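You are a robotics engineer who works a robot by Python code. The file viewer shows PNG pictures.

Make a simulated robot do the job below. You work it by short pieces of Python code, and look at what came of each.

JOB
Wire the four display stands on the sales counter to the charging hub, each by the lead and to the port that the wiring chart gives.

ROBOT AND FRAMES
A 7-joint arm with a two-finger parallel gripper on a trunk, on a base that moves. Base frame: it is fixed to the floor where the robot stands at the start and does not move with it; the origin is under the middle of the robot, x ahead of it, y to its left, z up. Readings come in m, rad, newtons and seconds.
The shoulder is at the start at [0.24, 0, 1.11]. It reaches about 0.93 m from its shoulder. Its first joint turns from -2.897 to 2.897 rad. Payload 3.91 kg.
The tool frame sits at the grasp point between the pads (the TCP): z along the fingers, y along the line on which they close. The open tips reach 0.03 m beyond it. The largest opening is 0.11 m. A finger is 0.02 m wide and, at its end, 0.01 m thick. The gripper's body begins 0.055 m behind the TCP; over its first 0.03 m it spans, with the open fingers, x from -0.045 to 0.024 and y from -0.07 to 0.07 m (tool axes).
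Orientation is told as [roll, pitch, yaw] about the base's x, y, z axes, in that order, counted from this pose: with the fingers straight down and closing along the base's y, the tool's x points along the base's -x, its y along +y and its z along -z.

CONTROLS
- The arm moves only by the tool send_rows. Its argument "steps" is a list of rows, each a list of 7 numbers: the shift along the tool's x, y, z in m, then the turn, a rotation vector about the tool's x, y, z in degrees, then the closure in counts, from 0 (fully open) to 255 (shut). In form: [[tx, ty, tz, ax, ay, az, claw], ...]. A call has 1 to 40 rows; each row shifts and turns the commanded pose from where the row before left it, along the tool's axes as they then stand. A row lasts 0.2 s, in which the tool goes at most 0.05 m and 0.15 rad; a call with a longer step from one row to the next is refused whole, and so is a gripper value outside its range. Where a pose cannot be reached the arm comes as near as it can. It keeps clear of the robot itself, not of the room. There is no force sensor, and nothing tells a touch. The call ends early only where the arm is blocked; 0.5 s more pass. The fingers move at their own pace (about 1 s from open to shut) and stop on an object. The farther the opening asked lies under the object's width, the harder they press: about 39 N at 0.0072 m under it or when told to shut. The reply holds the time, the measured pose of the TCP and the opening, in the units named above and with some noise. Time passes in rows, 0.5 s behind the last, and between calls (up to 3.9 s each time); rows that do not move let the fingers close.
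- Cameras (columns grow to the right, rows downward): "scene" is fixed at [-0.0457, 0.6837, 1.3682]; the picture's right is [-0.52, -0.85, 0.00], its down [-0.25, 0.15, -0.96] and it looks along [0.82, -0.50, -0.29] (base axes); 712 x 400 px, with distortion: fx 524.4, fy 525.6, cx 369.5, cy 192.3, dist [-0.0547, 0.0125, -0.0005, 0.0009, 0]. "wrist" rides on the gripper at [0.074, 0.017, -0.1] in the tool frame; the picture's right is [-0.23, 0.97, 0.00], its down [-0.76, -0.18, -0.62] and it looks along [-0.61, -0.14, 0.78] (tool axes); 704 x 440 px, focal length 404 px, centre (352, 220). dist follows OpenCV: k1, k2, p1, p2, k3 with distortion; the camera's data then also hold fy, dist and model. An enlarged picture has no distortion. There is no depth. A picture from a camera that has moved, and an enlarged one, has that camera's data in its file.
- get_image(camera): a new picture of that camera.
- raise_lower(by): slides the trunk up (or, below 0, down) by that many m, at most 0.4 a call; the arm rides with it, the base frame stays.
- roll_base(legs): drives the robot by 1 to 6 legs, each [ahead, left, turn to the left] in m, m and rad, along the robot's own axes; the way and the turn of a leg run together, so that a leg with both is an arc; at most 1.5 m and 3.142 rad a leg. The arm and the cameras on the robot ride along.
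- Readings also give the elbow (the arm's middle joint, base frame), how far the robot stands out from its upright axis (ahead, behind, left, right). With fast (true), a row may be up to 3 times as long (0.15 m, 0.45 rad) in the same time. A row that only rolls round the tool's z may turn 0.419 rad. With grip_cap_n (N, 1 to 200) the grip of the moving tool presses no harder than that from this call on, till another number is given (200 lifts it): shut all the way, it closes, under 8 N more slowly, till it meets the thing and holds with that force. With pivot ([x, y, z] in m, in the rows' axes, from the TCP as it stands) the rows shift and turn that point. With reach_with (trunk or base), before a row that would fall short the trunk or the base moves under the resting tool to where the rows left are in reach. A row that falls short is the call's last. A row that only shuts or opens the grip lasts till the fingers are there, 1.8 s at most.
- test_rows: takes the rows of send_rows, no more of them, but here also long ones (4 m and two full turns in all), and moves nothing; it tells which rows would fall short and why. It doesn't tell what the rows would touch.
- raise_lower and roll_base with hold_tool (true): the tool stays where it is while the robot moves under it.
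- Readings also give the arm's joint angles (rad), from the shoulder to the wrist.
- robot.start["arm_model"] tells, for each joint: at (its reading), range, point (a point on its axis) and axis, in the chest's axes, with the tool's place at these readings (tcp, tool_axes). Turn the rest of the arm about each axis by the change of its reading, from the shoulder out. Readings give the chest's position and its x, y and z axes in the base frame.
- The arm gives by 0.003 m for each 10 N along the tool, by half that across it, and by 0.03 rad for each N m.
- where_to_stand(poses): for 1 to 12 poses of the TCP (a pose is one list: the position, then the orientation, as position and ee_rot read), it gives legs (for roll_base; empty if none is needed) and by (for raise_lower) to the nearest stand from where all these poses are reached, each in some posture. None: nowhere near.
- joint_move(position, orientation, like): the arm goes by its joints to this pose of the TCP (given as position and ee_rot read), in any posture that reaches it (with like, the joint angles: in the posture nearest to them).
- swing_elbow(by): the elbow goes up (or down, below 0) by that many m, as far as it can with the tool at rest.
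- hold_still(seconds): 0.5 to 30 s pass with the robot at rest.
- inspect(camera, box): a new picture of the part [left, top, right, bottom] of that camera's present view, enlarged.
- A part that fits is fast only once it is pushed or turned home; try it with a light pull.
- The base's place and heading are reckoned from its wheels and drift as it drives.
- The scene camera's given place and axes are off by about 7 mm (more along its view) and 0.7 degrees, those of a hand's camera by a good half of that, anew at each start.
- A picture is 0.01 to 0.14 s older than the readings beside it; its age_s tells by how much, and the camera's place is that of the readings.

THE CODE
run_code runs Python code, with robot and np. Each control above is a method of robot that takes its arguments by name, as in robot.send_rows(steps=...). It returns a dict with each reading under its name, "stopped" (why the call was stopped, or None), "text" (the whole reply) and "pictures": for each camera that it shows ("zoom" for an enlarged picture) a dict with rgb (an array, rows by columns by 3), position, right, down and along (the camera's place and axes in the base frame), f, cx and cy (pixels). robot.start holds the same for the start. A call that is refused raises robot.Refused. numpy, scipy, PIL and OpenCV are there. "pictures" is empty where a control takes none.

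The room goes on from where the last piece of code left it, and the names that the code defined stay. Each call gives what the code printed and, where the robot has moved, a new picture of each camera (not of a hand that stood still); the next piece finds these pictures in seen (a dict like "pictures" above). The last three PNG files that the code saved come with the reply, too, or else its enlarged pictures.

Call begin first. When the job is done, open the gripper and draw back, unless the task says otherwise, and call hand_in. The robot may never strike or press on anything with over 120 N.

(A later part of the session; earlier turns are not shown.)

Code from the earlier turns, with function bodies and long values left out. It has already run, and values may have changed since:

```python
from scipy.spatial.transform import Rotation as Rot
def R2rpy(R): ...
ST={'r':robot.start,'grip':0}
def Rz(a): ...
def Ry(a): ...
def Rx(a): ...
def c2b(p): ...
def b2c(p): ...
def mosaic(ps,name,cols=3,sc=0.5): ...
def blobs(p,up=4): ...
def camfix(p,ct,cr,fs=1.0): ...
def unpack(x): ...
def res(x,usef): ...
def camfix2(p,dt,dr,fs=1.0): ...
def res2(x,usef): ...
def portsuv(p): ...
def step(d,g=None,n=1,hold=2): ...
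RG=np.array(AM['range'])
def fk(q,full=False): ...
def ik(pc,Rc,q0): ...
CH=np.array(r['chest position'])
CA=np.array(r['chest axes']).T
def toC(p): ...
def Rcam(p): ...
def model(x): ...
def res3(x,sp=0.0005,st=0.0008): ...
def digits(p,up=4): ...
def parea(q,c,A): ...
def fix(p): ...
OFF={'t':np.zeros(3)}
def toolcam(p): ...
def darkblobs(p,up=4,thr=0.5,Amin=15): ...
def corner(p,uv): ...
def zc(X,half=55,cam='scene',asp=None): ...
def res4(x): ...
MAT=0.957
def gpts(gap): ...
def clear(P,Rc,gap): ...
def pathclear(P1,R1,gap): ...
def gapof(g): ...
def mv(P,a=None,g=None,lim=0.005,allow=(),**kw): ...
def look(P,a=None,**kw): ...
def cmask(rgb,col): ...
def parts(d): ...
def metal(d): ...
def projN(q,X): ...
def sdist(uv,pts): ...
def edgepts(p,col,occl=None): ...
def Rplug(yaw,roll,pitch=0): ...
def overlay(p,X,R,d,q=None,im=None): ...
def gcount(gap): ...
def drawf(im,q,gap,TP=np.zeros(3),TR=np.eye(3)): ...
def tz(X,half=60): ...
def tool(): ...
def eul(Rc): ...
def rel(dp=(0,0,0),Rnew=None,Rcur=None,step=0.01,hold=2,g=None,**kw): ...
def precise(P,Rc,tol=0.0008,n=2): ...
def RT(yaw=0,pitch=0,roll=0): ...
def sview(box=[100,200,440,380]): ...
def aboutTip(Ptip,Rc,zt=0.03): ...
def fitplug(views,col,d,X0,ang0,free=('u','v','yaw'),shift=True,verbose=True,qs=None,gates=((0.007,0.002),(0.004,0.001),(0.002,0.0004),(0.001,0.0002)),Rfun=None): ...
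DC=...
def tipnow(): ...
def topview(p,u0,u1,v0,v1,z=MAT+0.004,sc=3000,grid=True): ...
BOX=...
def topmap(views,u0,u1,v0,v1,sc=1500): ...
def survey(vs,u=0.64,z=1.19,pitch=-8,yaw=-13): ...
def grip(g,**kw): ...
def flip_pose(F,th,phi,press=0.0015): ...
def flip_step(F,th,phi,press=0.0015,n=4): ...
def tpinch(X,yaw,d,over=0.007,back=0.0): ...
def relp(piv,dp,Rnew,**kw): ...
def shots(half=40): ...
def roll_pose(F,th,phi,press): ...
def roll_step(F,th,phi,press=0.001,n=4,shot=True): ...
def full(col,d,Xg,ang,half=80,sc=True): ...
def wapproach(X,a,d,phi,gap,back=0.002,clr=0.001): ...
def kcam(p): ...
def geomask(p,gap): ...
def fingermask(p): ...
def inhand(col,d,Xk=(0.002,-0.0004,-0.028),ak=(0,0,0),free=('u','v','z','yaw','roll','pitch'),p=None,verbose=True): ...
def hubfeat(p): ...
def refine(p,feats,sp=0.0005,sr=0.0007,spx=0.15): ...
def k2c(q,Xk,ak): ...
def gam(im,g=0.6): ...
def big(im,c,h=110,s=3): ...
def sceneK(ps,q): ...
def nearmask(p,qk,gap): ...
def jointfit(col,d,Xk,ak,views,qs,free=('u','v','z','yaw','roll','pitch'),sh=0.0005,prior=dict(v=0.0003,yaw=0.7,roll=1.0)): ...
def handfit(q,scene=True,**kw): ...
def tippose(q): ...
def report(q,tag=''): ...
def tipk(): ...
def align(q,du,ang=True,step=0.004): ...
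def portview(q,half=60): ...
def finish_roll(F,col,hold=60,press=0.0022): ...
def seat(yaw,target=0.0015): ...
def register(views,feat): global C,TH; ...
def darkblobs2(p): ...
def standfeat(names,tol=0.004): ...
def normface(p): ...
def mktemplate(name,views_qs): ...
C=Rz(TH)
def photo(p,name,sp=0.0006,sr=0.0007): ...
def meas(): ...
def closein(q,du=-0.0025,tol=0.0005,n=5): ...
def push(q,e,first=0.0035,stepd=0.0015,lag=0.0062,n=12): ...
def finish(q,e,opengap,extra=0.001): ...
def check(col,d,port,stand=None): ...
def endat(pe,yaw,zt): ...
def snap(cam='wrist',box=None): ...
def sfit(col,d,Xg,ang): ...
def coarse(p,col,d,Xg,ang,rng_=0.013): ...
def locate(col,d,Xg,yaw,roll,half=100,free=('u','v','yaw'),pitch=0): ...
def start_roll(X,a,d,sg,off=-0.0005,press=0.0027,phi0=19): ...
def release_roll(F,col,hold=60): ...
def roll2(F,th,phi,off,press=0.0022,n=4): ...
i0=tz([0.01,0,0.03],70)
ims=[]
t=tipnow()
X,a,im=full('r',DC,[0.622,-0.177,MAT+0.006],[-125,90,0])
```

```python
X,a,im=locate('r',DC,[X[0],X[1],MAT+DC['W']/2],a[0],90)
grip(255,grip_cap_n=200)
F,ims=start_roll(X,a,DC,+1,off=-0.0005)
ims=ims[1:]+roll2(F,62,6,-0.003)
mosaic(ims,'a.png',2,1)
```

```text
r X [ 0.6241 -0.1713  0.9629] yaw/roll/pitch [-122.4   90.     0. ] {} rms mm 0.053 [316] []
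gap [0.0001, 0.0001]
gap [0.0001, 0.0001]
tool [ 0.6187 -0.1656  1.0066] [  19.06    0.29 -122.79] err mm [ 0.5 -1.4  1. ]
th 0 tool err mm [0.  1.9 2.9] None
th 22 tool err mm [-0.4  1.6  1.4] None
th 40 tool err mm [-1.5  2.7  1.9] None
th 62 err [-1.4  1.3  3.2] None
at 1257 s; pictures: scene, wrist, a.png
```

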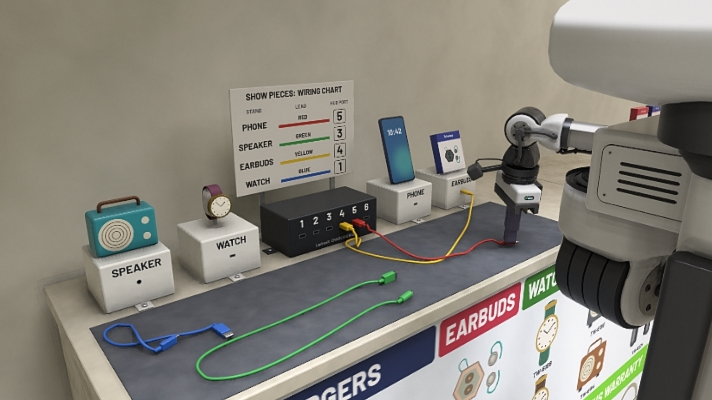

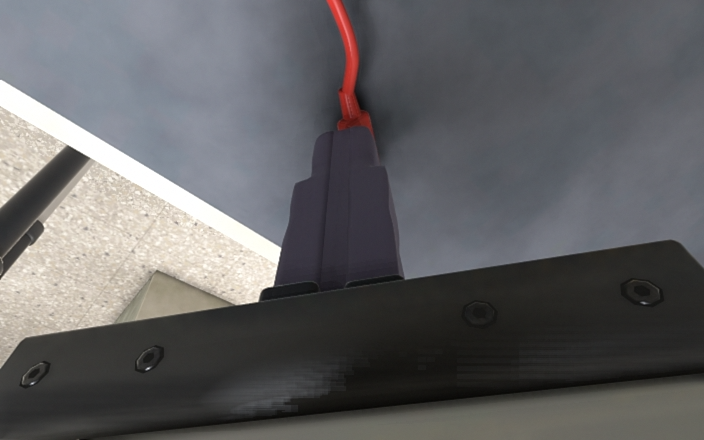

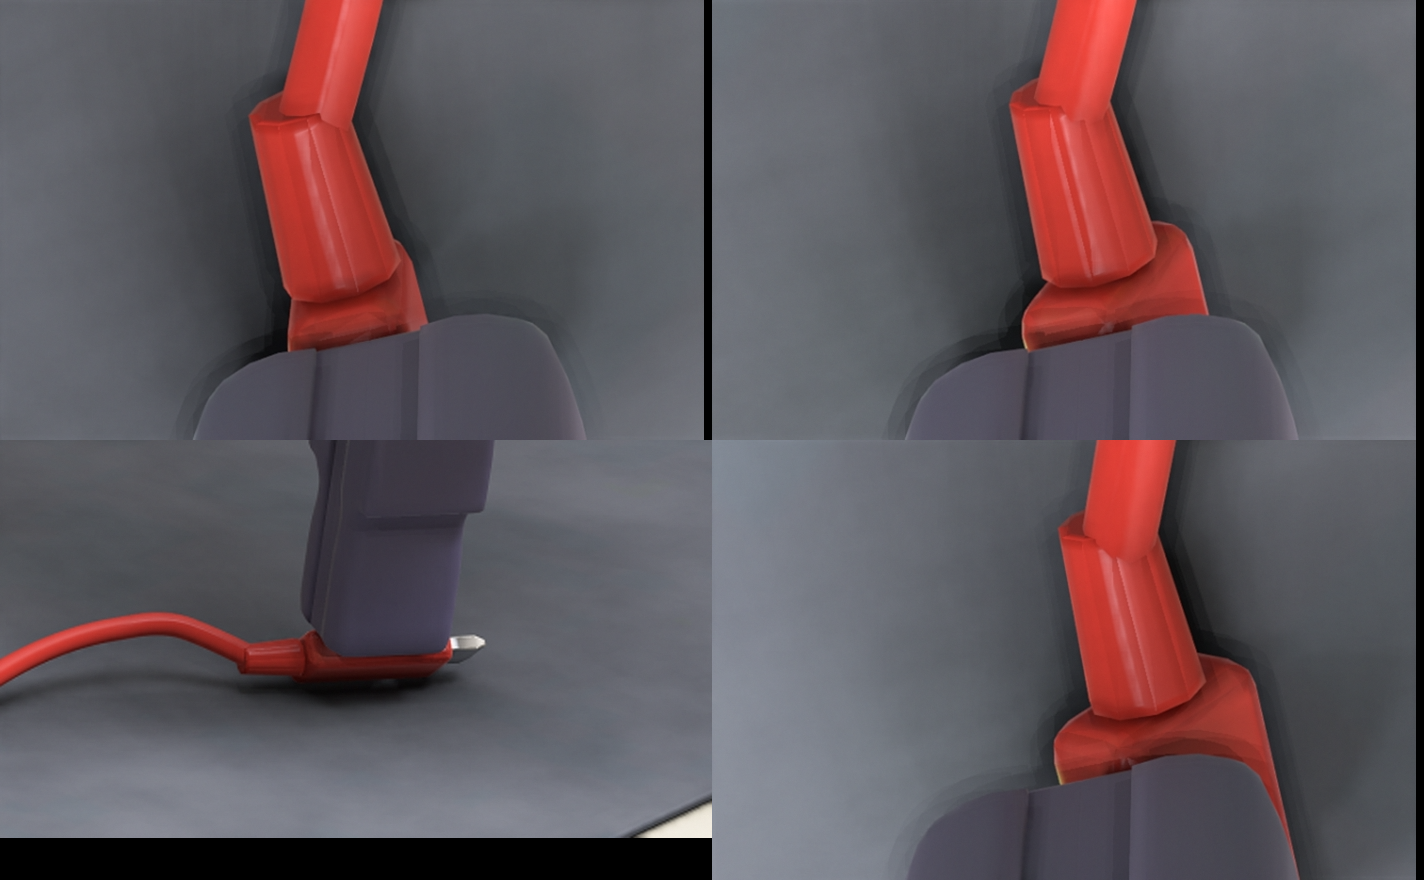

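```python
ims=roll2(F,90,0,-0.005)
i2=zc([0.72,-0.05,0.98],110)
X,a,im=release_roll(F,'r',60); print(X,a); mosaic([ims[0],i2]+im,'a.png',2,1)
```

```text
th 90 err [-0.3  1.4  2.3] None
gap [0.0402, 0.0402]
r X [ 0.6293 -0.169   0.965 ] yaw/roll/pitch [-119.4   79.9   -0.6] {} rms mm 0.153 [342, 217] [-0.7 -1.7]
[ 0.6293 -0.169   0.965 ] [-119.3678   79.9453   -0.572 ]
at 1323 s; pictures: scene, wrist, a.png
```

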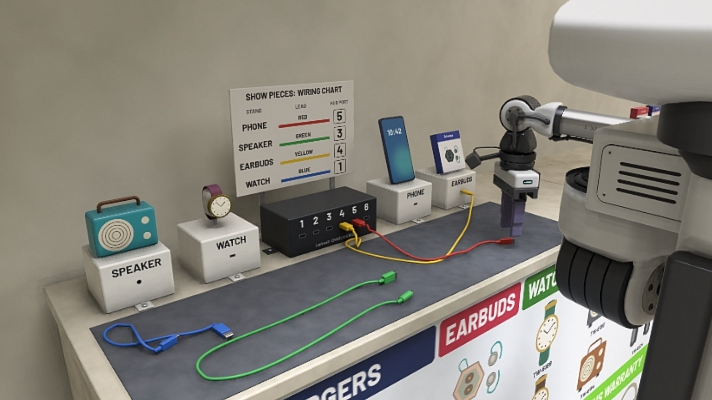

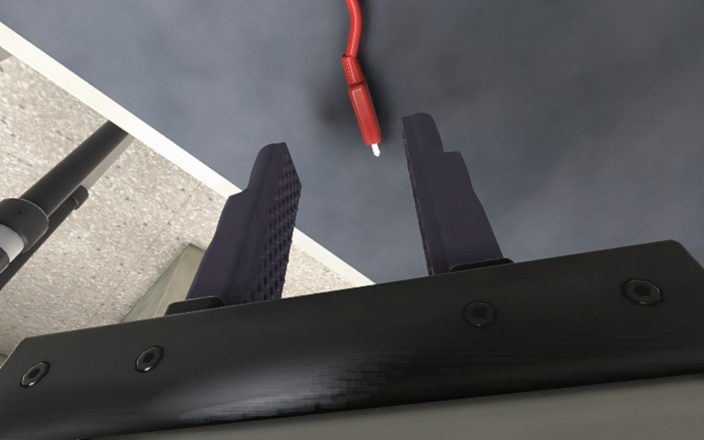

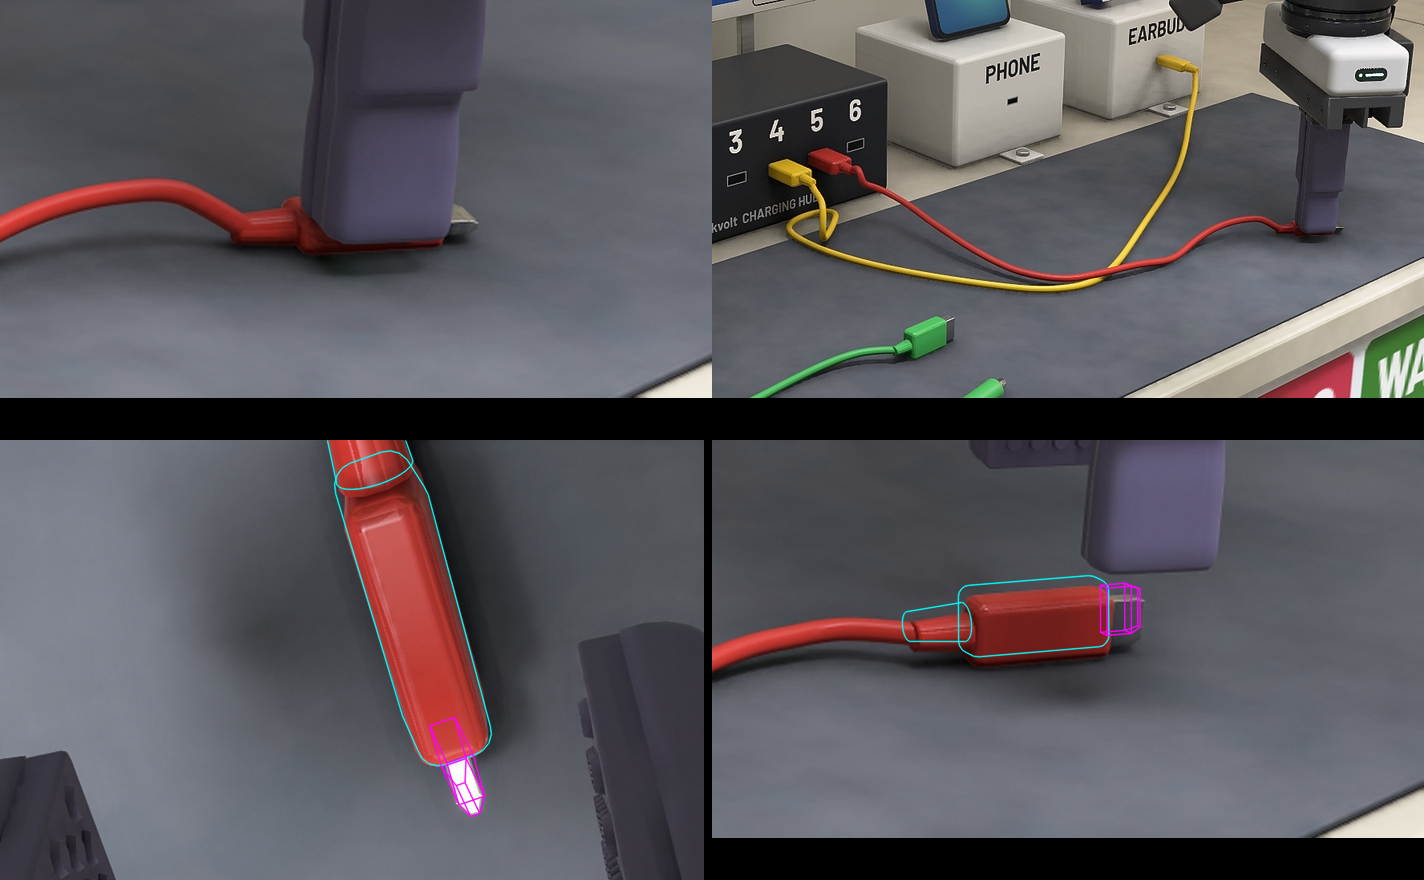

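```python
def basepose(P,Rt):
    return list(c2b(np.array(P)-OFF['t']))+list(R2rpy(C@Rt))
for yw,ro in ((-120,70),(-120,85),(-100,70),(-140,80)):
    Rt=RT(yw,0,ro); P=aboutTip(np.array([0.535,-0.03,0.962]),Rt)
    r=robot.where_to_stand(poses=[basepose(P,Rt),basepose(P-Rt[:,2]*0.04,Rt)]); print(yw,ro,r['text'][:300])
rel([0,0,0.04])
p=look([0.58,-0.06,1.05],(-110,0,0))
mosaic([p['rgb'],zc([0.55,-0.03,0.95],60),topview(p,0.5,0.66,-0.14,0.06)],'a.png',2,1)
```

```text
-120 70 legs: []
by: -0.5
-120 85 legs: [[-0.075, 0.225, 0.0]]
by: 0.0
-100 70 legs: [[-0.15, 0.15, 0.0]]
by: 0.0
-140 80 legs: [[-0.075, -0.15, 0.0]]
by: 0.0
at 1326 s; pictures: scene, wrist, a.png
```

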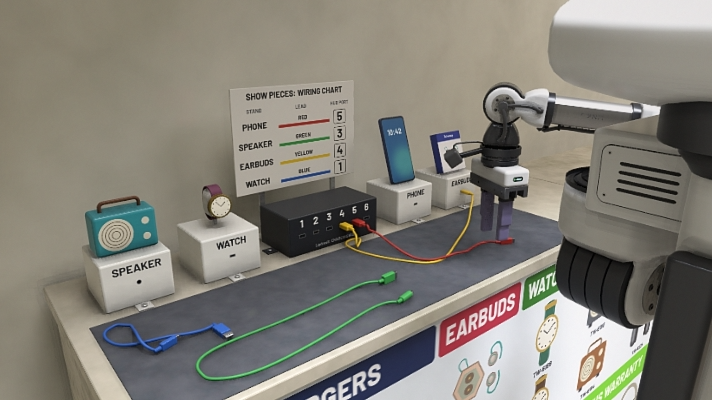

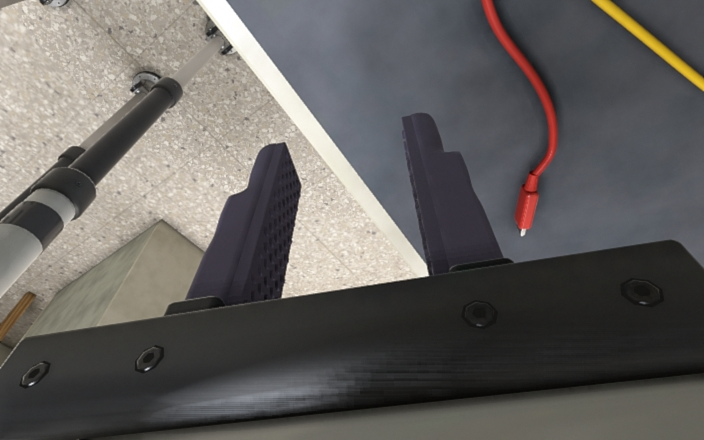

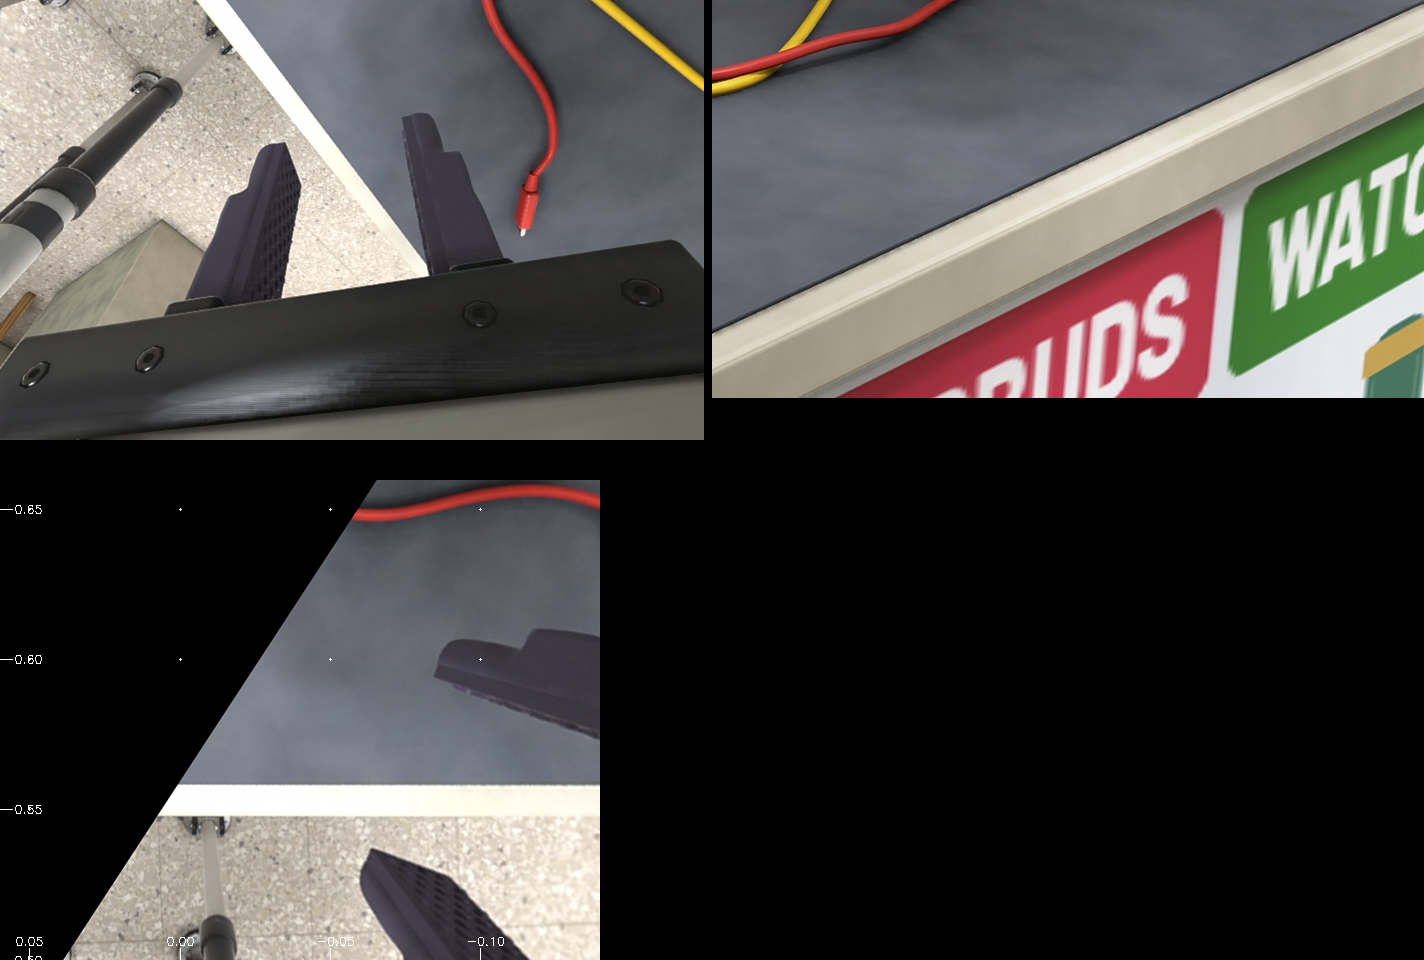

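```python
pA=p; qA=fix(pA)
def cray(q,uv): 
    d=q['along']+q['right']*(uv[0]-q['cx'])/q['f']+q['down']*(uv[1]-q['cy'])/q['f']; return d/np.linalg.norm(d)
print(qA['position'])
for uv in ((215,45),(145,82),(50,2),(20,240),(165,220)):
    d=cray(qA,uv); print(uv,d, qA['position']+d*(0.05-qA['position'][2])/d[2])
pB=look([0.58,-0.06,1.12],(-150,15,0))
mosaic([pA['rgb'],pB['rgb']],'a.png',2,1)
```

```text
[0.6222 0.0009 1.148 ]
(215, 45) [-0.3936 -0.0516 -0.9178] [ 0.1513 -0.0608  0.05  ]
(145, 82) [-0.5389 -0.0201 -0.8421] [-0.0806 -0.0253  0.05  ]
(50, 2) [-0.5486  0.1723 -0.8181] [-0.1141  0.2321  0.05  ]
(20, 240) [-0.816  -0.084  -0.5719] [-0.9447 -0.1605  0.05  ]
(165, 220) [-0.6675 -0.2479 -0.7021] [-0.4219 -0.3869  0.05  ]
at 1329 s; pictures: scene, wrist, a.png
```

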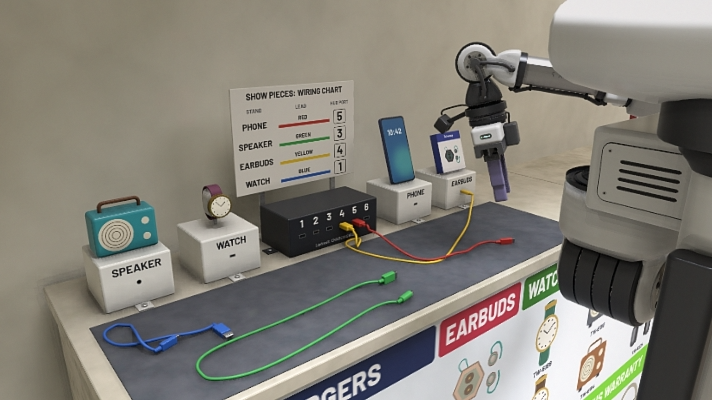

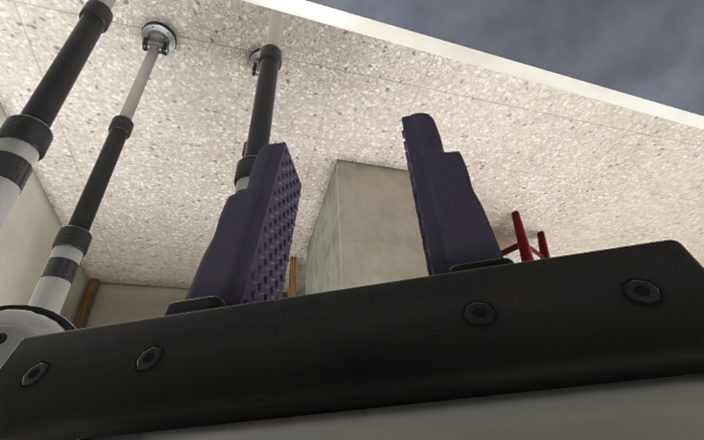

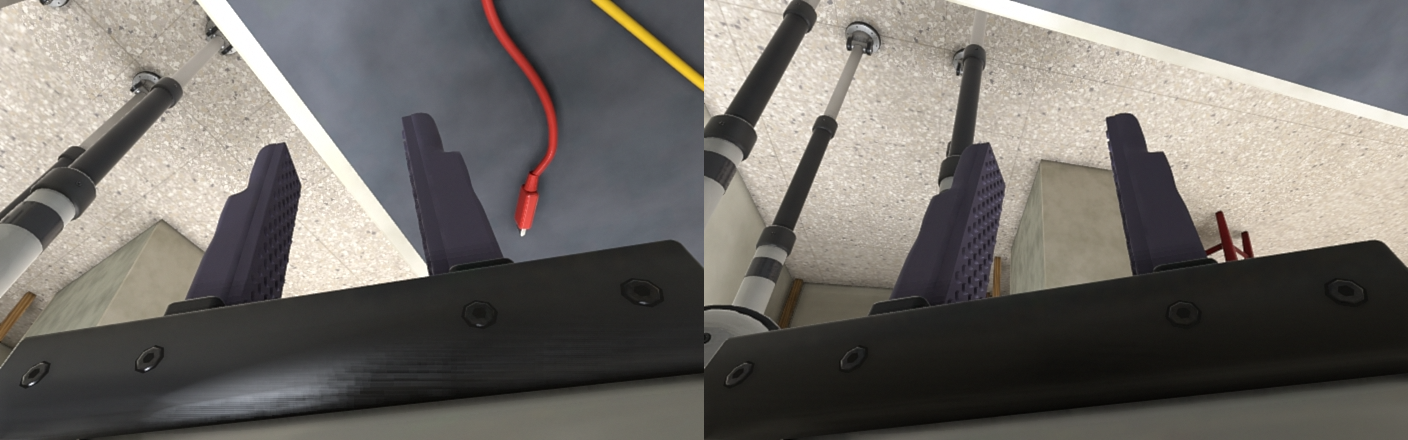

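```python
print([np.round(fix(pB)['position']+cray(fix(pB),uv)*(0-fix(pB)['position'][2])/cray(fix(pB),uv)[2],2) for uv in ((0,105),(45,200),(85,280),(337,160),(408,168),(305,250))])
look([0.629,-0.169,1.02],(-119,0,0))
X,a,im=locate('r',DC,[0.629,-0.169,MAT+DC['W']/2],-119,90)
grip(gcount(0.02))
Rt=tpinch(X,a[0],DC,over=0.0085,back=0.0); grip(255,grip_cap_n=200)
rel([0,0,0.02],step=0.01)
mv(aboutTip(np.array([0.59,-0.08,MAT+0.022]),RT(-122)),RT(-122),step=0.01)
i1=zc([0.68,0,0.98],130)
mv(aboutTip(np.array([0.545,-0.02,MAT+0.015]),RT(-122)),RT(-122),step=0.008)
mosaic([im,i1,zc([0.68,0,0.98],130),tz([0.03,0,0.03],150)],'a.png',2,1)
```

```text
[array([-0.52,  0.8 ,  0.  ]), array([-1.05,  0.79,  0.  ]), array([-1.81,  0.77,  0.  ]), array([-0.48, -0.39,  0.  ]), array([-0.45, -0.7 ,  0.  ]), array([-1.2 , -0.41,  0.  ])]
r X [ 0.6289 -0.1705  0.9629] yaw/roll/pitch [-118.5   90.     0. ] {} rms mm 0.048 [302] []
gap [0.0197, 0.0197]
tool [ 0.6287 -0.1719  1.0056] [  -0.17   -0.13 -118.39] err mm [ 0.2  1.4 -0.2]
tool [ 0.6296 -0.1712  0.9908] [   0.44    0.28 -118.35] err mm [-0.6  0.6 -0.4]
gap [0.006, 0.006]
gap [0.0058, 0.0058]
at 1345 s; pictures: scene, wrist, a.png
```

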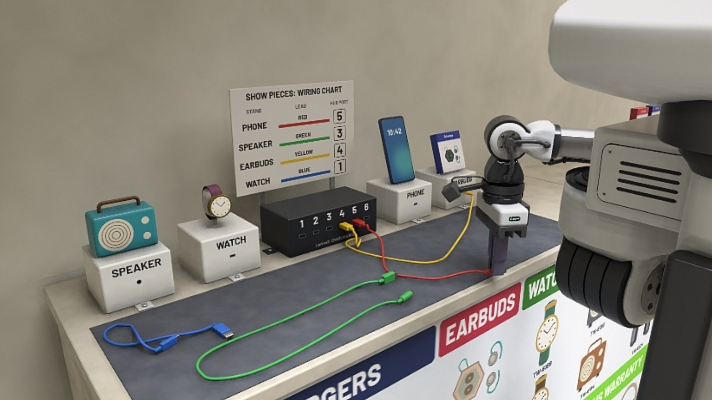

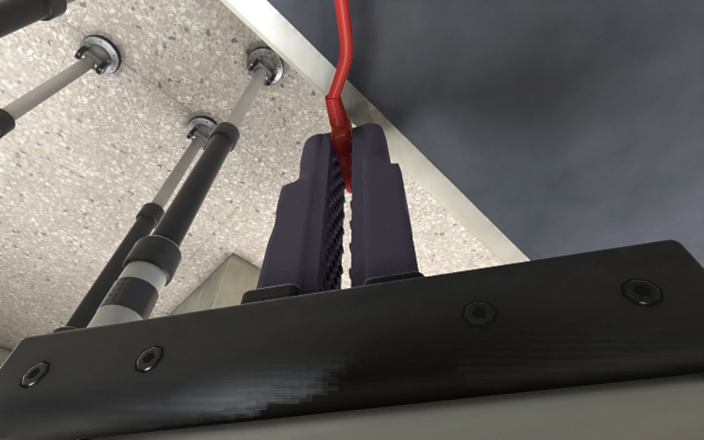

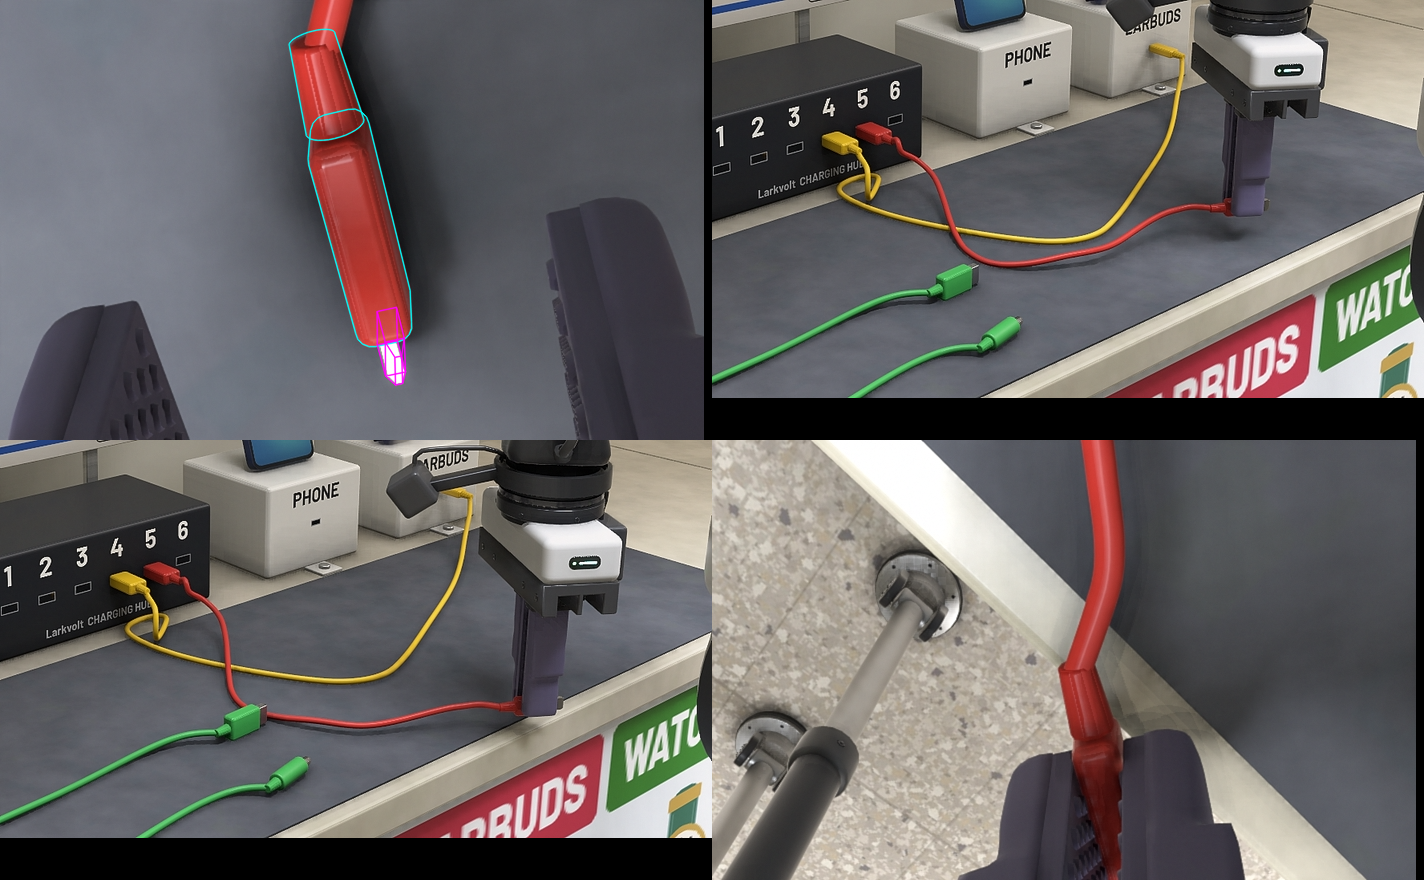

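```python
t=tipnow(); rel(np.array([0.529,-0.035,MAT+0.010])-t,step=0.005); t=tipnow(); rel(np.array([0.529,-0.035,MAT+0.001])-t,step=0.003); print(tipnow())
i0=zc([0.535,-0.03,0.96],40)
grip(gcount(0.012)); i1=zc([0.535,-0.03,0.96],40)
grip(gcount(0.04)); rel([0,0,0.025],step=0.008); tool()
mosaic([i0,i1,zc([0.535,-0.03,0.96],40),zc([0.533,-0.03,0.955],110,'wrist')],'a.png',2,1)
```

```text
[ 0.53   -0.036   0.9579]
gap [0.0118, 0.0118]
gap [0.0398, 0.0398]
at 1352 s; pictures: scene, wrist, a.png
```

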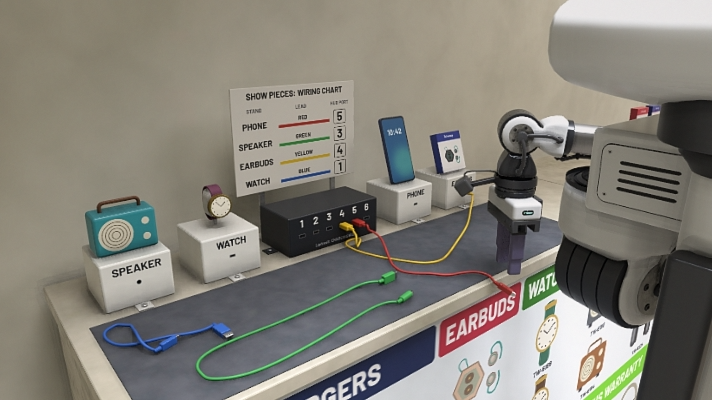

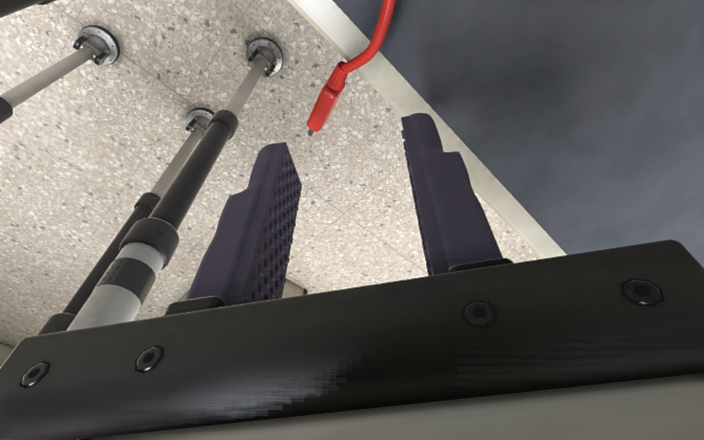

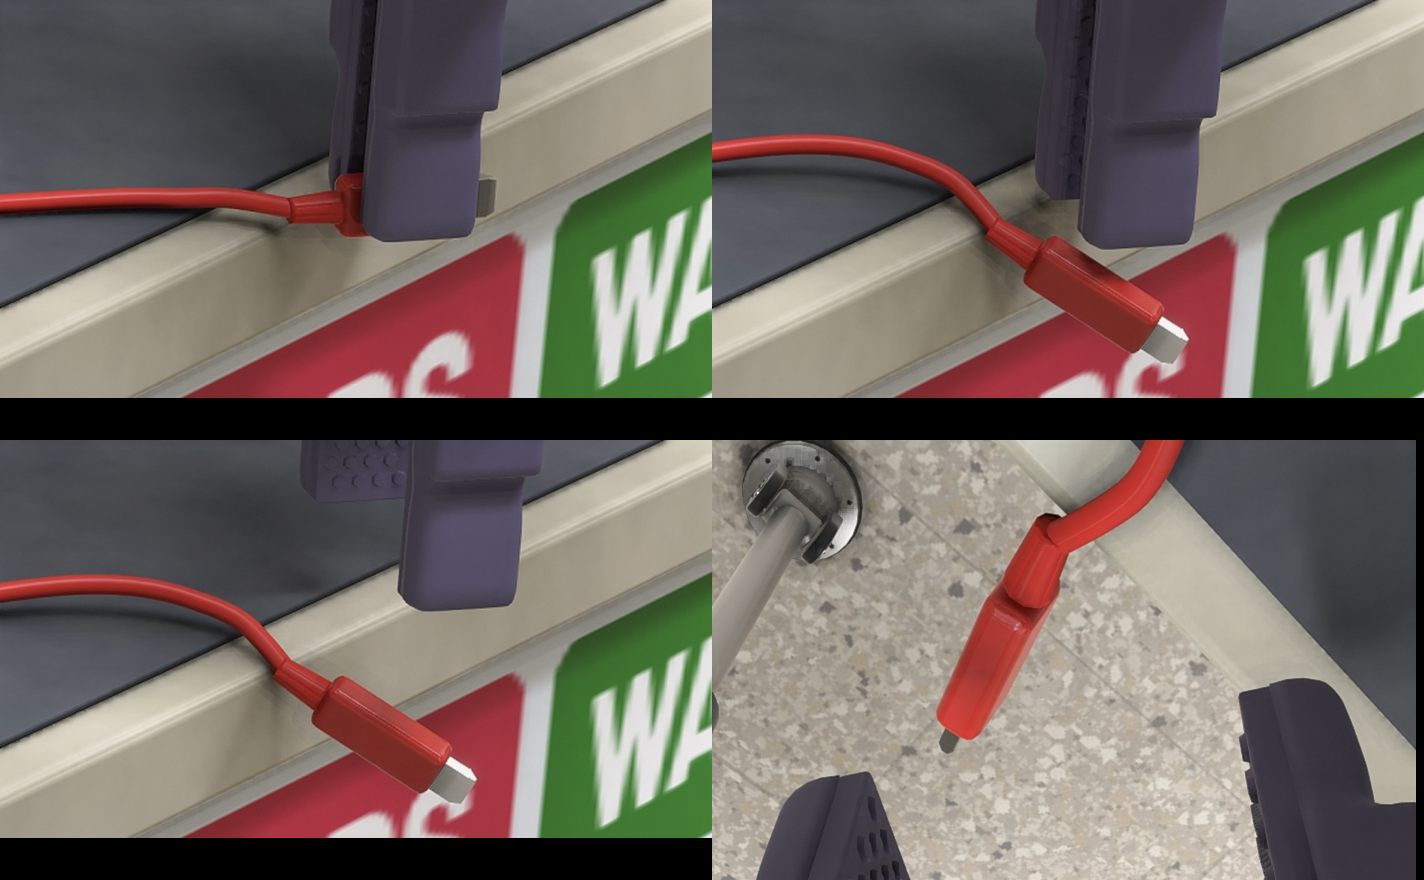

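```python
Xg=np.array([0.526,-0.028,0.950])
V=[zc(Xg,100,'wrist')]
grip(gcount(0.06))
for P_,an in (([0.535,-0.055,1.02],(-85,0,0)),([0.51,-0.03,1.02],(-175,0,0))):
    try:
        look(P_,an); V.append(zc(Xg,100,'wrist'))
    except Exception as e: print(e)
mosaic(V,'a.png',2,1)
```

```text
gap [0.0599, 0.0599]
at 1360 s; pictures: scene, wrist, a.png
```

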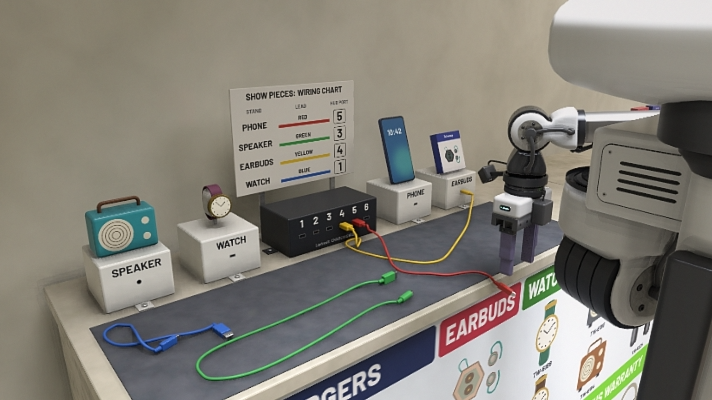

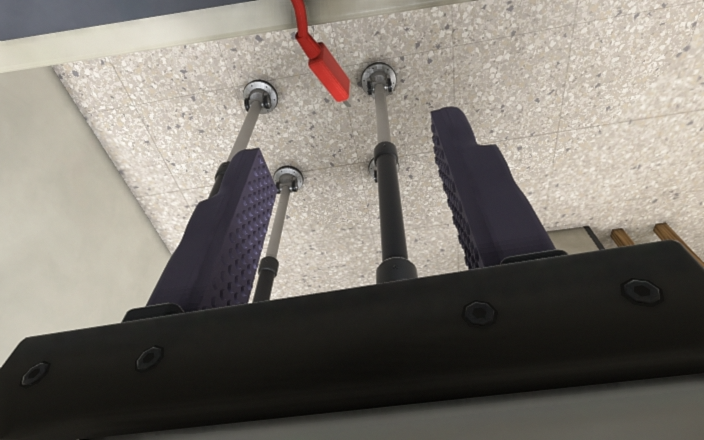

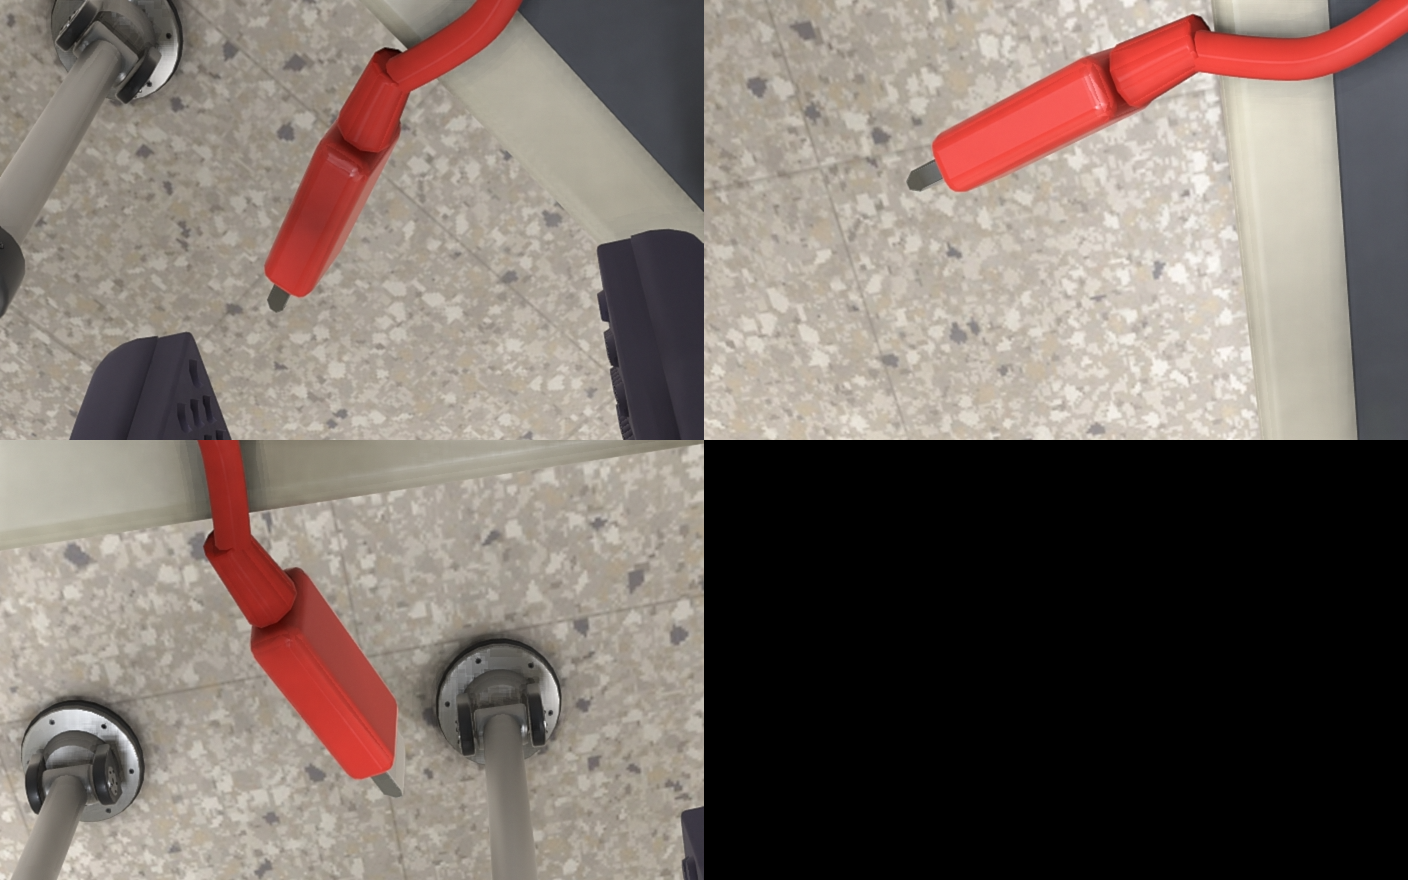

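```python
X,a,_=fitplug(V,'r',DC,Xg,[-148,90,20],free=('u','v','z','yaw','roll','pitch'))
mosaic([overlay(p,X,Rplug(*a),DC) for p in V],'a.png',2,1)
Rp=Rplug(*a); print(Rp)
BOX[0]=('mat',[0.548,-1,0],[1.2,0.62,0.957])
def sidepose(X,Rp,side,inpitch,mis,depth=0.0045,back=0.002):
    "pinch across the width; side=+1: hand comes from the plug's right; mis: degrees short of the full roll"
    p=Rp[:,0]; w=Rp[:,1]*np.sign(Rp[2,1]); left=np.cross(w,p)
    z=left*side; y=w*side; x=-p
    R=np.c_[x,y,z]; assert np.linalg.det(R)>0
    R=R@Rx(side*mis)@Ry(inpitch)
    tip=X-p*back+R[:,2]*depth
    return tip-R[:,2]*0.03,R
for ip in(-30,-20,-10,0,10,20,30):
    P,R=sidepose(X,Rp,1,ip,12); c=clear(P,R,0.022); print(ip,np.round(R[:,2],2),{k:round(v,3) for k,v in c.items() if k[1]=='mat'})
```

```text
r X [ 0.5237 -0.0257  0.9443] yaw/roll/pitch [-158.4  104.5   24.9] {} rms mm 0.067 [221, 264, 246] [-0.5 -0.5  1.5 -1.6]
[[-0.8435 -0.4711 -0.258 ]
 [-0.3336  0.0831  0.9391]
 [-0.421   0.8782 -0.2272]]
-30 [-0.12 -0.98 -0.18] {('cam', 'mat'): np.float64(0.019), ('back', 'mat'): np.float64(-0.036), ('finger', 'mat'): np.float64(-0.008), ('body', 'mat'): np.float64(-0.041)}
-20 [ 0.04 -0.99 -0.11] {('cam', 'mat'): np.float64(0.013), ('back', 'mat'): np.float64(-0.042), ('finger', 'mat'): np.float64(0.003), ('body', 'mat'): np.float64(-0.024)}
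-10 [ 0.2  -0.98 -0.03] {('cam', 'mat'): np.float64(0.006), ('back', 'mat'): np.float64(-0.021), ('finger', 'mat'): np.float64(0.004), ('body', 'mat'): np.float64(-0.011)}
0 [ 0.35 -0.94  0.04] {('cam', 'mat'): np.float64(0.009), ('back', 'mat'): np.float64(0.0), ('finger', 'mat'): np.float64(0.004), ('body', 'mat'): np.float64(0.002)}
10 [ 0.49 -0.86  0.11] {('cam', 'mat'): np.float64(0.01), ('back', 'mat'): np.float64(0.021), ('finger', 'mat'): np.float64(0.004), ('body', 'mat'): np.float64(0.015)}
20 [ 0.62 -0.77  0.18] {('cam', 'mat'): np.float64(0.013), ('back', 'mat'): np.float64(0.041), ('finger', 'mat'): np.float64(0.005), ('body', 'mat'): np.float64(0.028)}
30 [ 0.73 -0.64  0.24] {('cam', 'mat'): np.float64(0.037), ('back', 'mat'): np.float64(0.06), ('finger', 'mat'): np.float64(0.005), ('body', 'mat'): np.float64(0.039)}
at 1360 s; pictures: a.png
```

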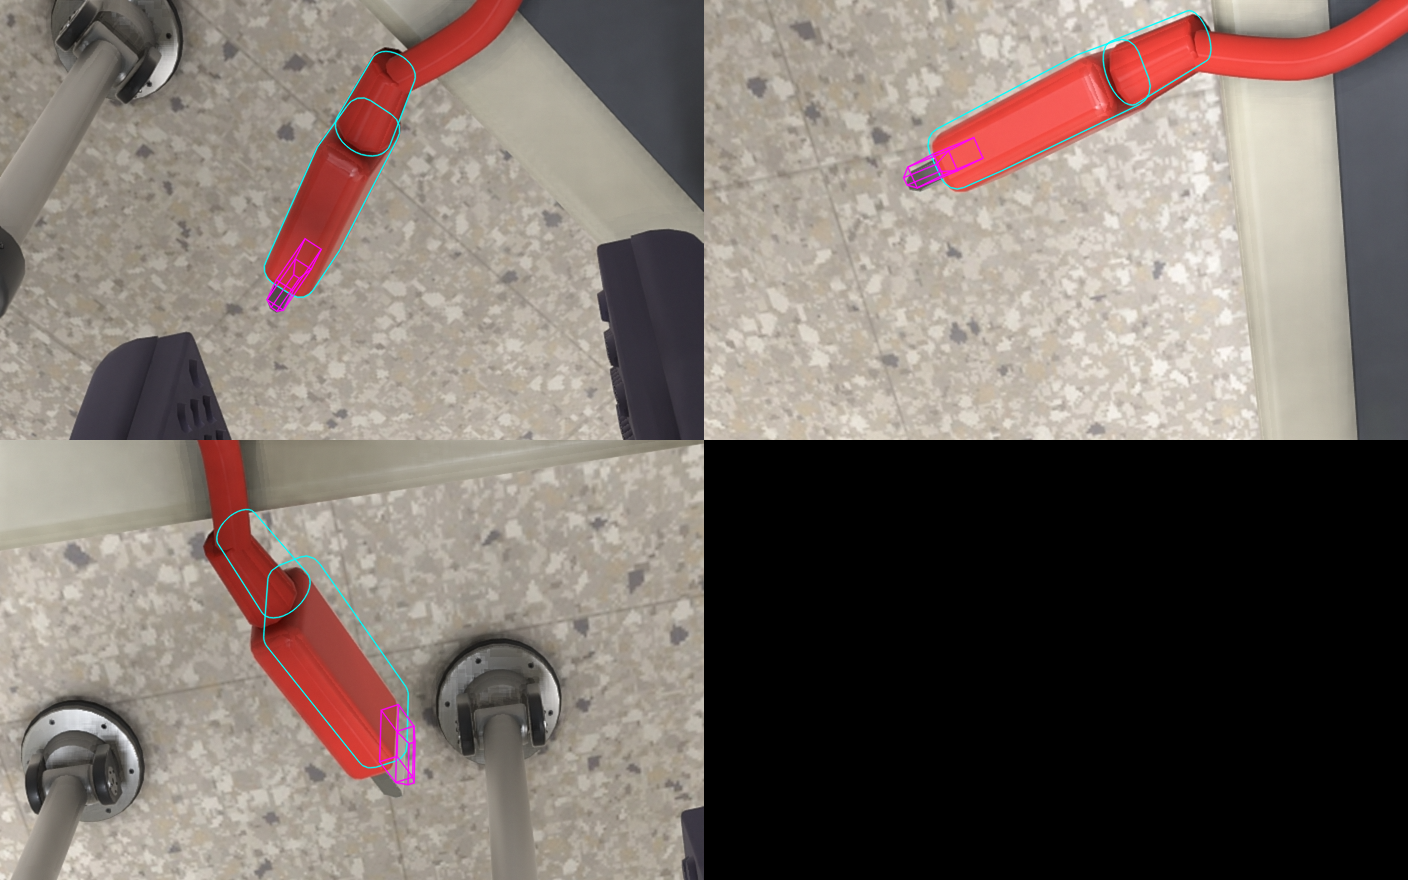

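```python
print(RG, ST['r']['joint angles'], CH, CA)
Pg,Rg=sidepose(X,Rp,1,14,10)
print(robot.where_to_stand(poses=[basepose(Pg,Rg),basepose(Pg-Rg[:,2]*0.06,Rg),basepose([0.56,-0.03,1.03],RT(-140))])['text'])
```

```text
[[-2.8623  2.8623]
 [-1.1519  2.1642]
 [-2.5656  2.5656]
 [ 0.0349  2.5656]
 [-2.8623  2.8623]
 [-2.0071  2.0071]
 [-3.002   3.002 ]] [1.944, 1.899, -1.232, 2.517, -1.11, 1.494, 0.527] [0.1687 0.141  1.1111] [[ 0.9881 -0.1538 -0.0001]
 [ 0.1538  0.9881 -0.0003]
 [ 0.0001  0.0003  1.    ]]
legs: [[-0.075, -0.075, 0.0]]
by: 0.0
at 1360 s; pictures: scene, wrist
```

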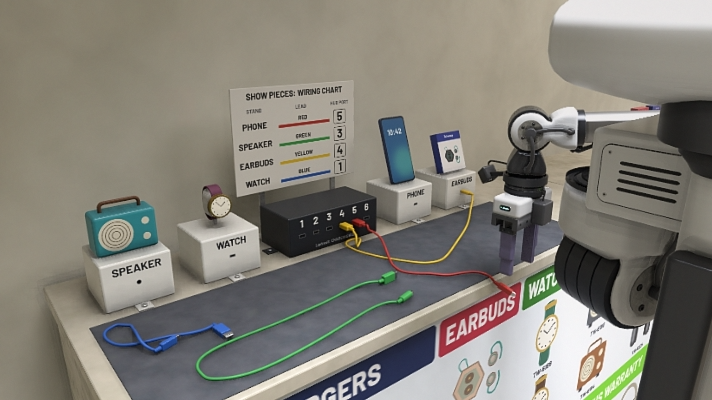

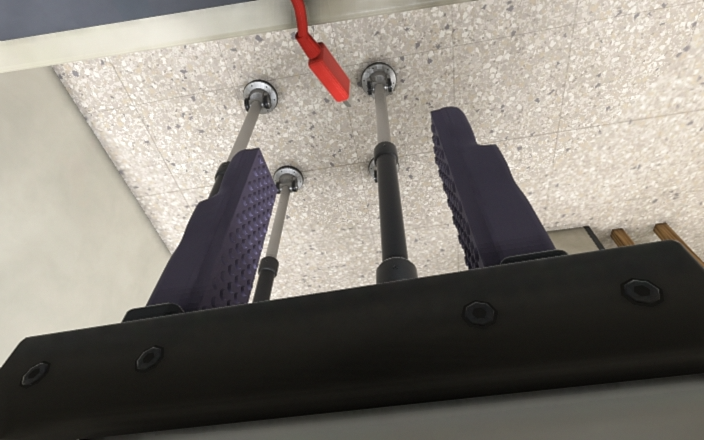

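```python
from scipy.spatial.transform import Slerp
def simpath(way,shift,dz=0,q=None,n=8):
    r=ST['r']; ca=np.array(r['chest axes']).T; ch=np.array(r['chest position'])+ca@[shift[0],shift[1],0]+[0,0,dz]
    q=np.array(r['joint angles']) if q is None else q; worst=0; marg=9; Q=[]; umax=-9
    for (Pa,Ra),(Pb,Rb) in zip(way[:-1],way[1:]):
        rv=Rot.from_matrix(Ra.T@Rb).as_rotvec()
        for f in np.linspace(0,1,n+1)[1:]:
            P=c2b(Pa+(Pb-Pa)*f); R=C@Ra@Rot.from_rotvec(rv*f).as_matrix()
            q,e=ik(ca.T@(P-ch),ca.T@R,q); worst=max(worst,e); marg=min(marg,np.minimum(q-RG[:,0],RG[:,1]-q).min())
        Q.append(q)
    pts=[np.round(b2c(ch+ca@p_),2) for p_ in fk(q,True)]
    return worst,marg,Q,pts
TP,TR=tool()
for sh in ((-0.1,-0.1),(-0.15,0),(-0.2,0),(-0.2,0.1),(-0.15,0.15),(-0.25,0.1),(-0.25,-0.1)):
    way=[(TP+[sh[0],sh[1],0],TR),(np.array([0.50,0.0,1.06]),RT(-140)),(Pg-Rg[:,2]*0.05+[-0.02,0,0.01],Rg),(Pg,Rg)]
    w,m,Q,pts=simpath(way,sh); print(sh,round(w,3),round(m,2),np.round(Q[-1],2),pts[1],pts[3],pts[5])
```

```text
(-0.1, -0.1) 0.814 0.02 [-0.03  2.14 -2.55  2.44 -1.63  1.99  2.13] [0.19 0.01 1.11] [0.51 0.04 1.28] [0.41 0.19 0.96]
(-0.15, 0) 0.916 0.02 [ 0.46  2.14 -2.55  2.37 -2.23  1.99  1.79] [0.14 0.11 1.11] [ 0.43 -0.01  1.28] [0.44 0.16 0.96]
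(-0.2, 0) 0.772 0.02 [ 0.45  2.14 -2.55  2.28 -2.29  1.99  1.7 ] [0.09 0.11 1.11] [ 0.39 -0.01  1.28] [0.42 0.16 0.96]
(-0.2, 0.1) 0.654 0.02 [ 0.79  2.05 -2.55  2.26 -2.72  1.99  1.55] [0.09 0.21 1.11] [ 0.34 -0.01  1.25] [0.41 0.15 0.94]
(-0.15, 0.15) 0.695 0.02 [ 0.98  2.07 -2.55  2.35 -2.84  1.99  1.55] [0.14 0.26 1.11] [0.34 0.   1.26] [0.42 0.16 0.94]
(-0.25, 0.1) 0.468 0.02 [ 0.73  1.99 -2.55  2.1  -2.72  1.99  1.5 ] [0.04 0.21 1.11] [0.31 0.   1.23] [0.41 0.16 0.92]
(-0.25, -0.1) 0.657 0.02 [ 0.17  2.09 -2.55  2.06 -2.1   1.99  1.64] [0.04 0.01 1.11] [ 0.37 -0.02  1.26] [0.41 0.16 0.95]
at 1360 s; pictures: none, as the robot has not moved
```

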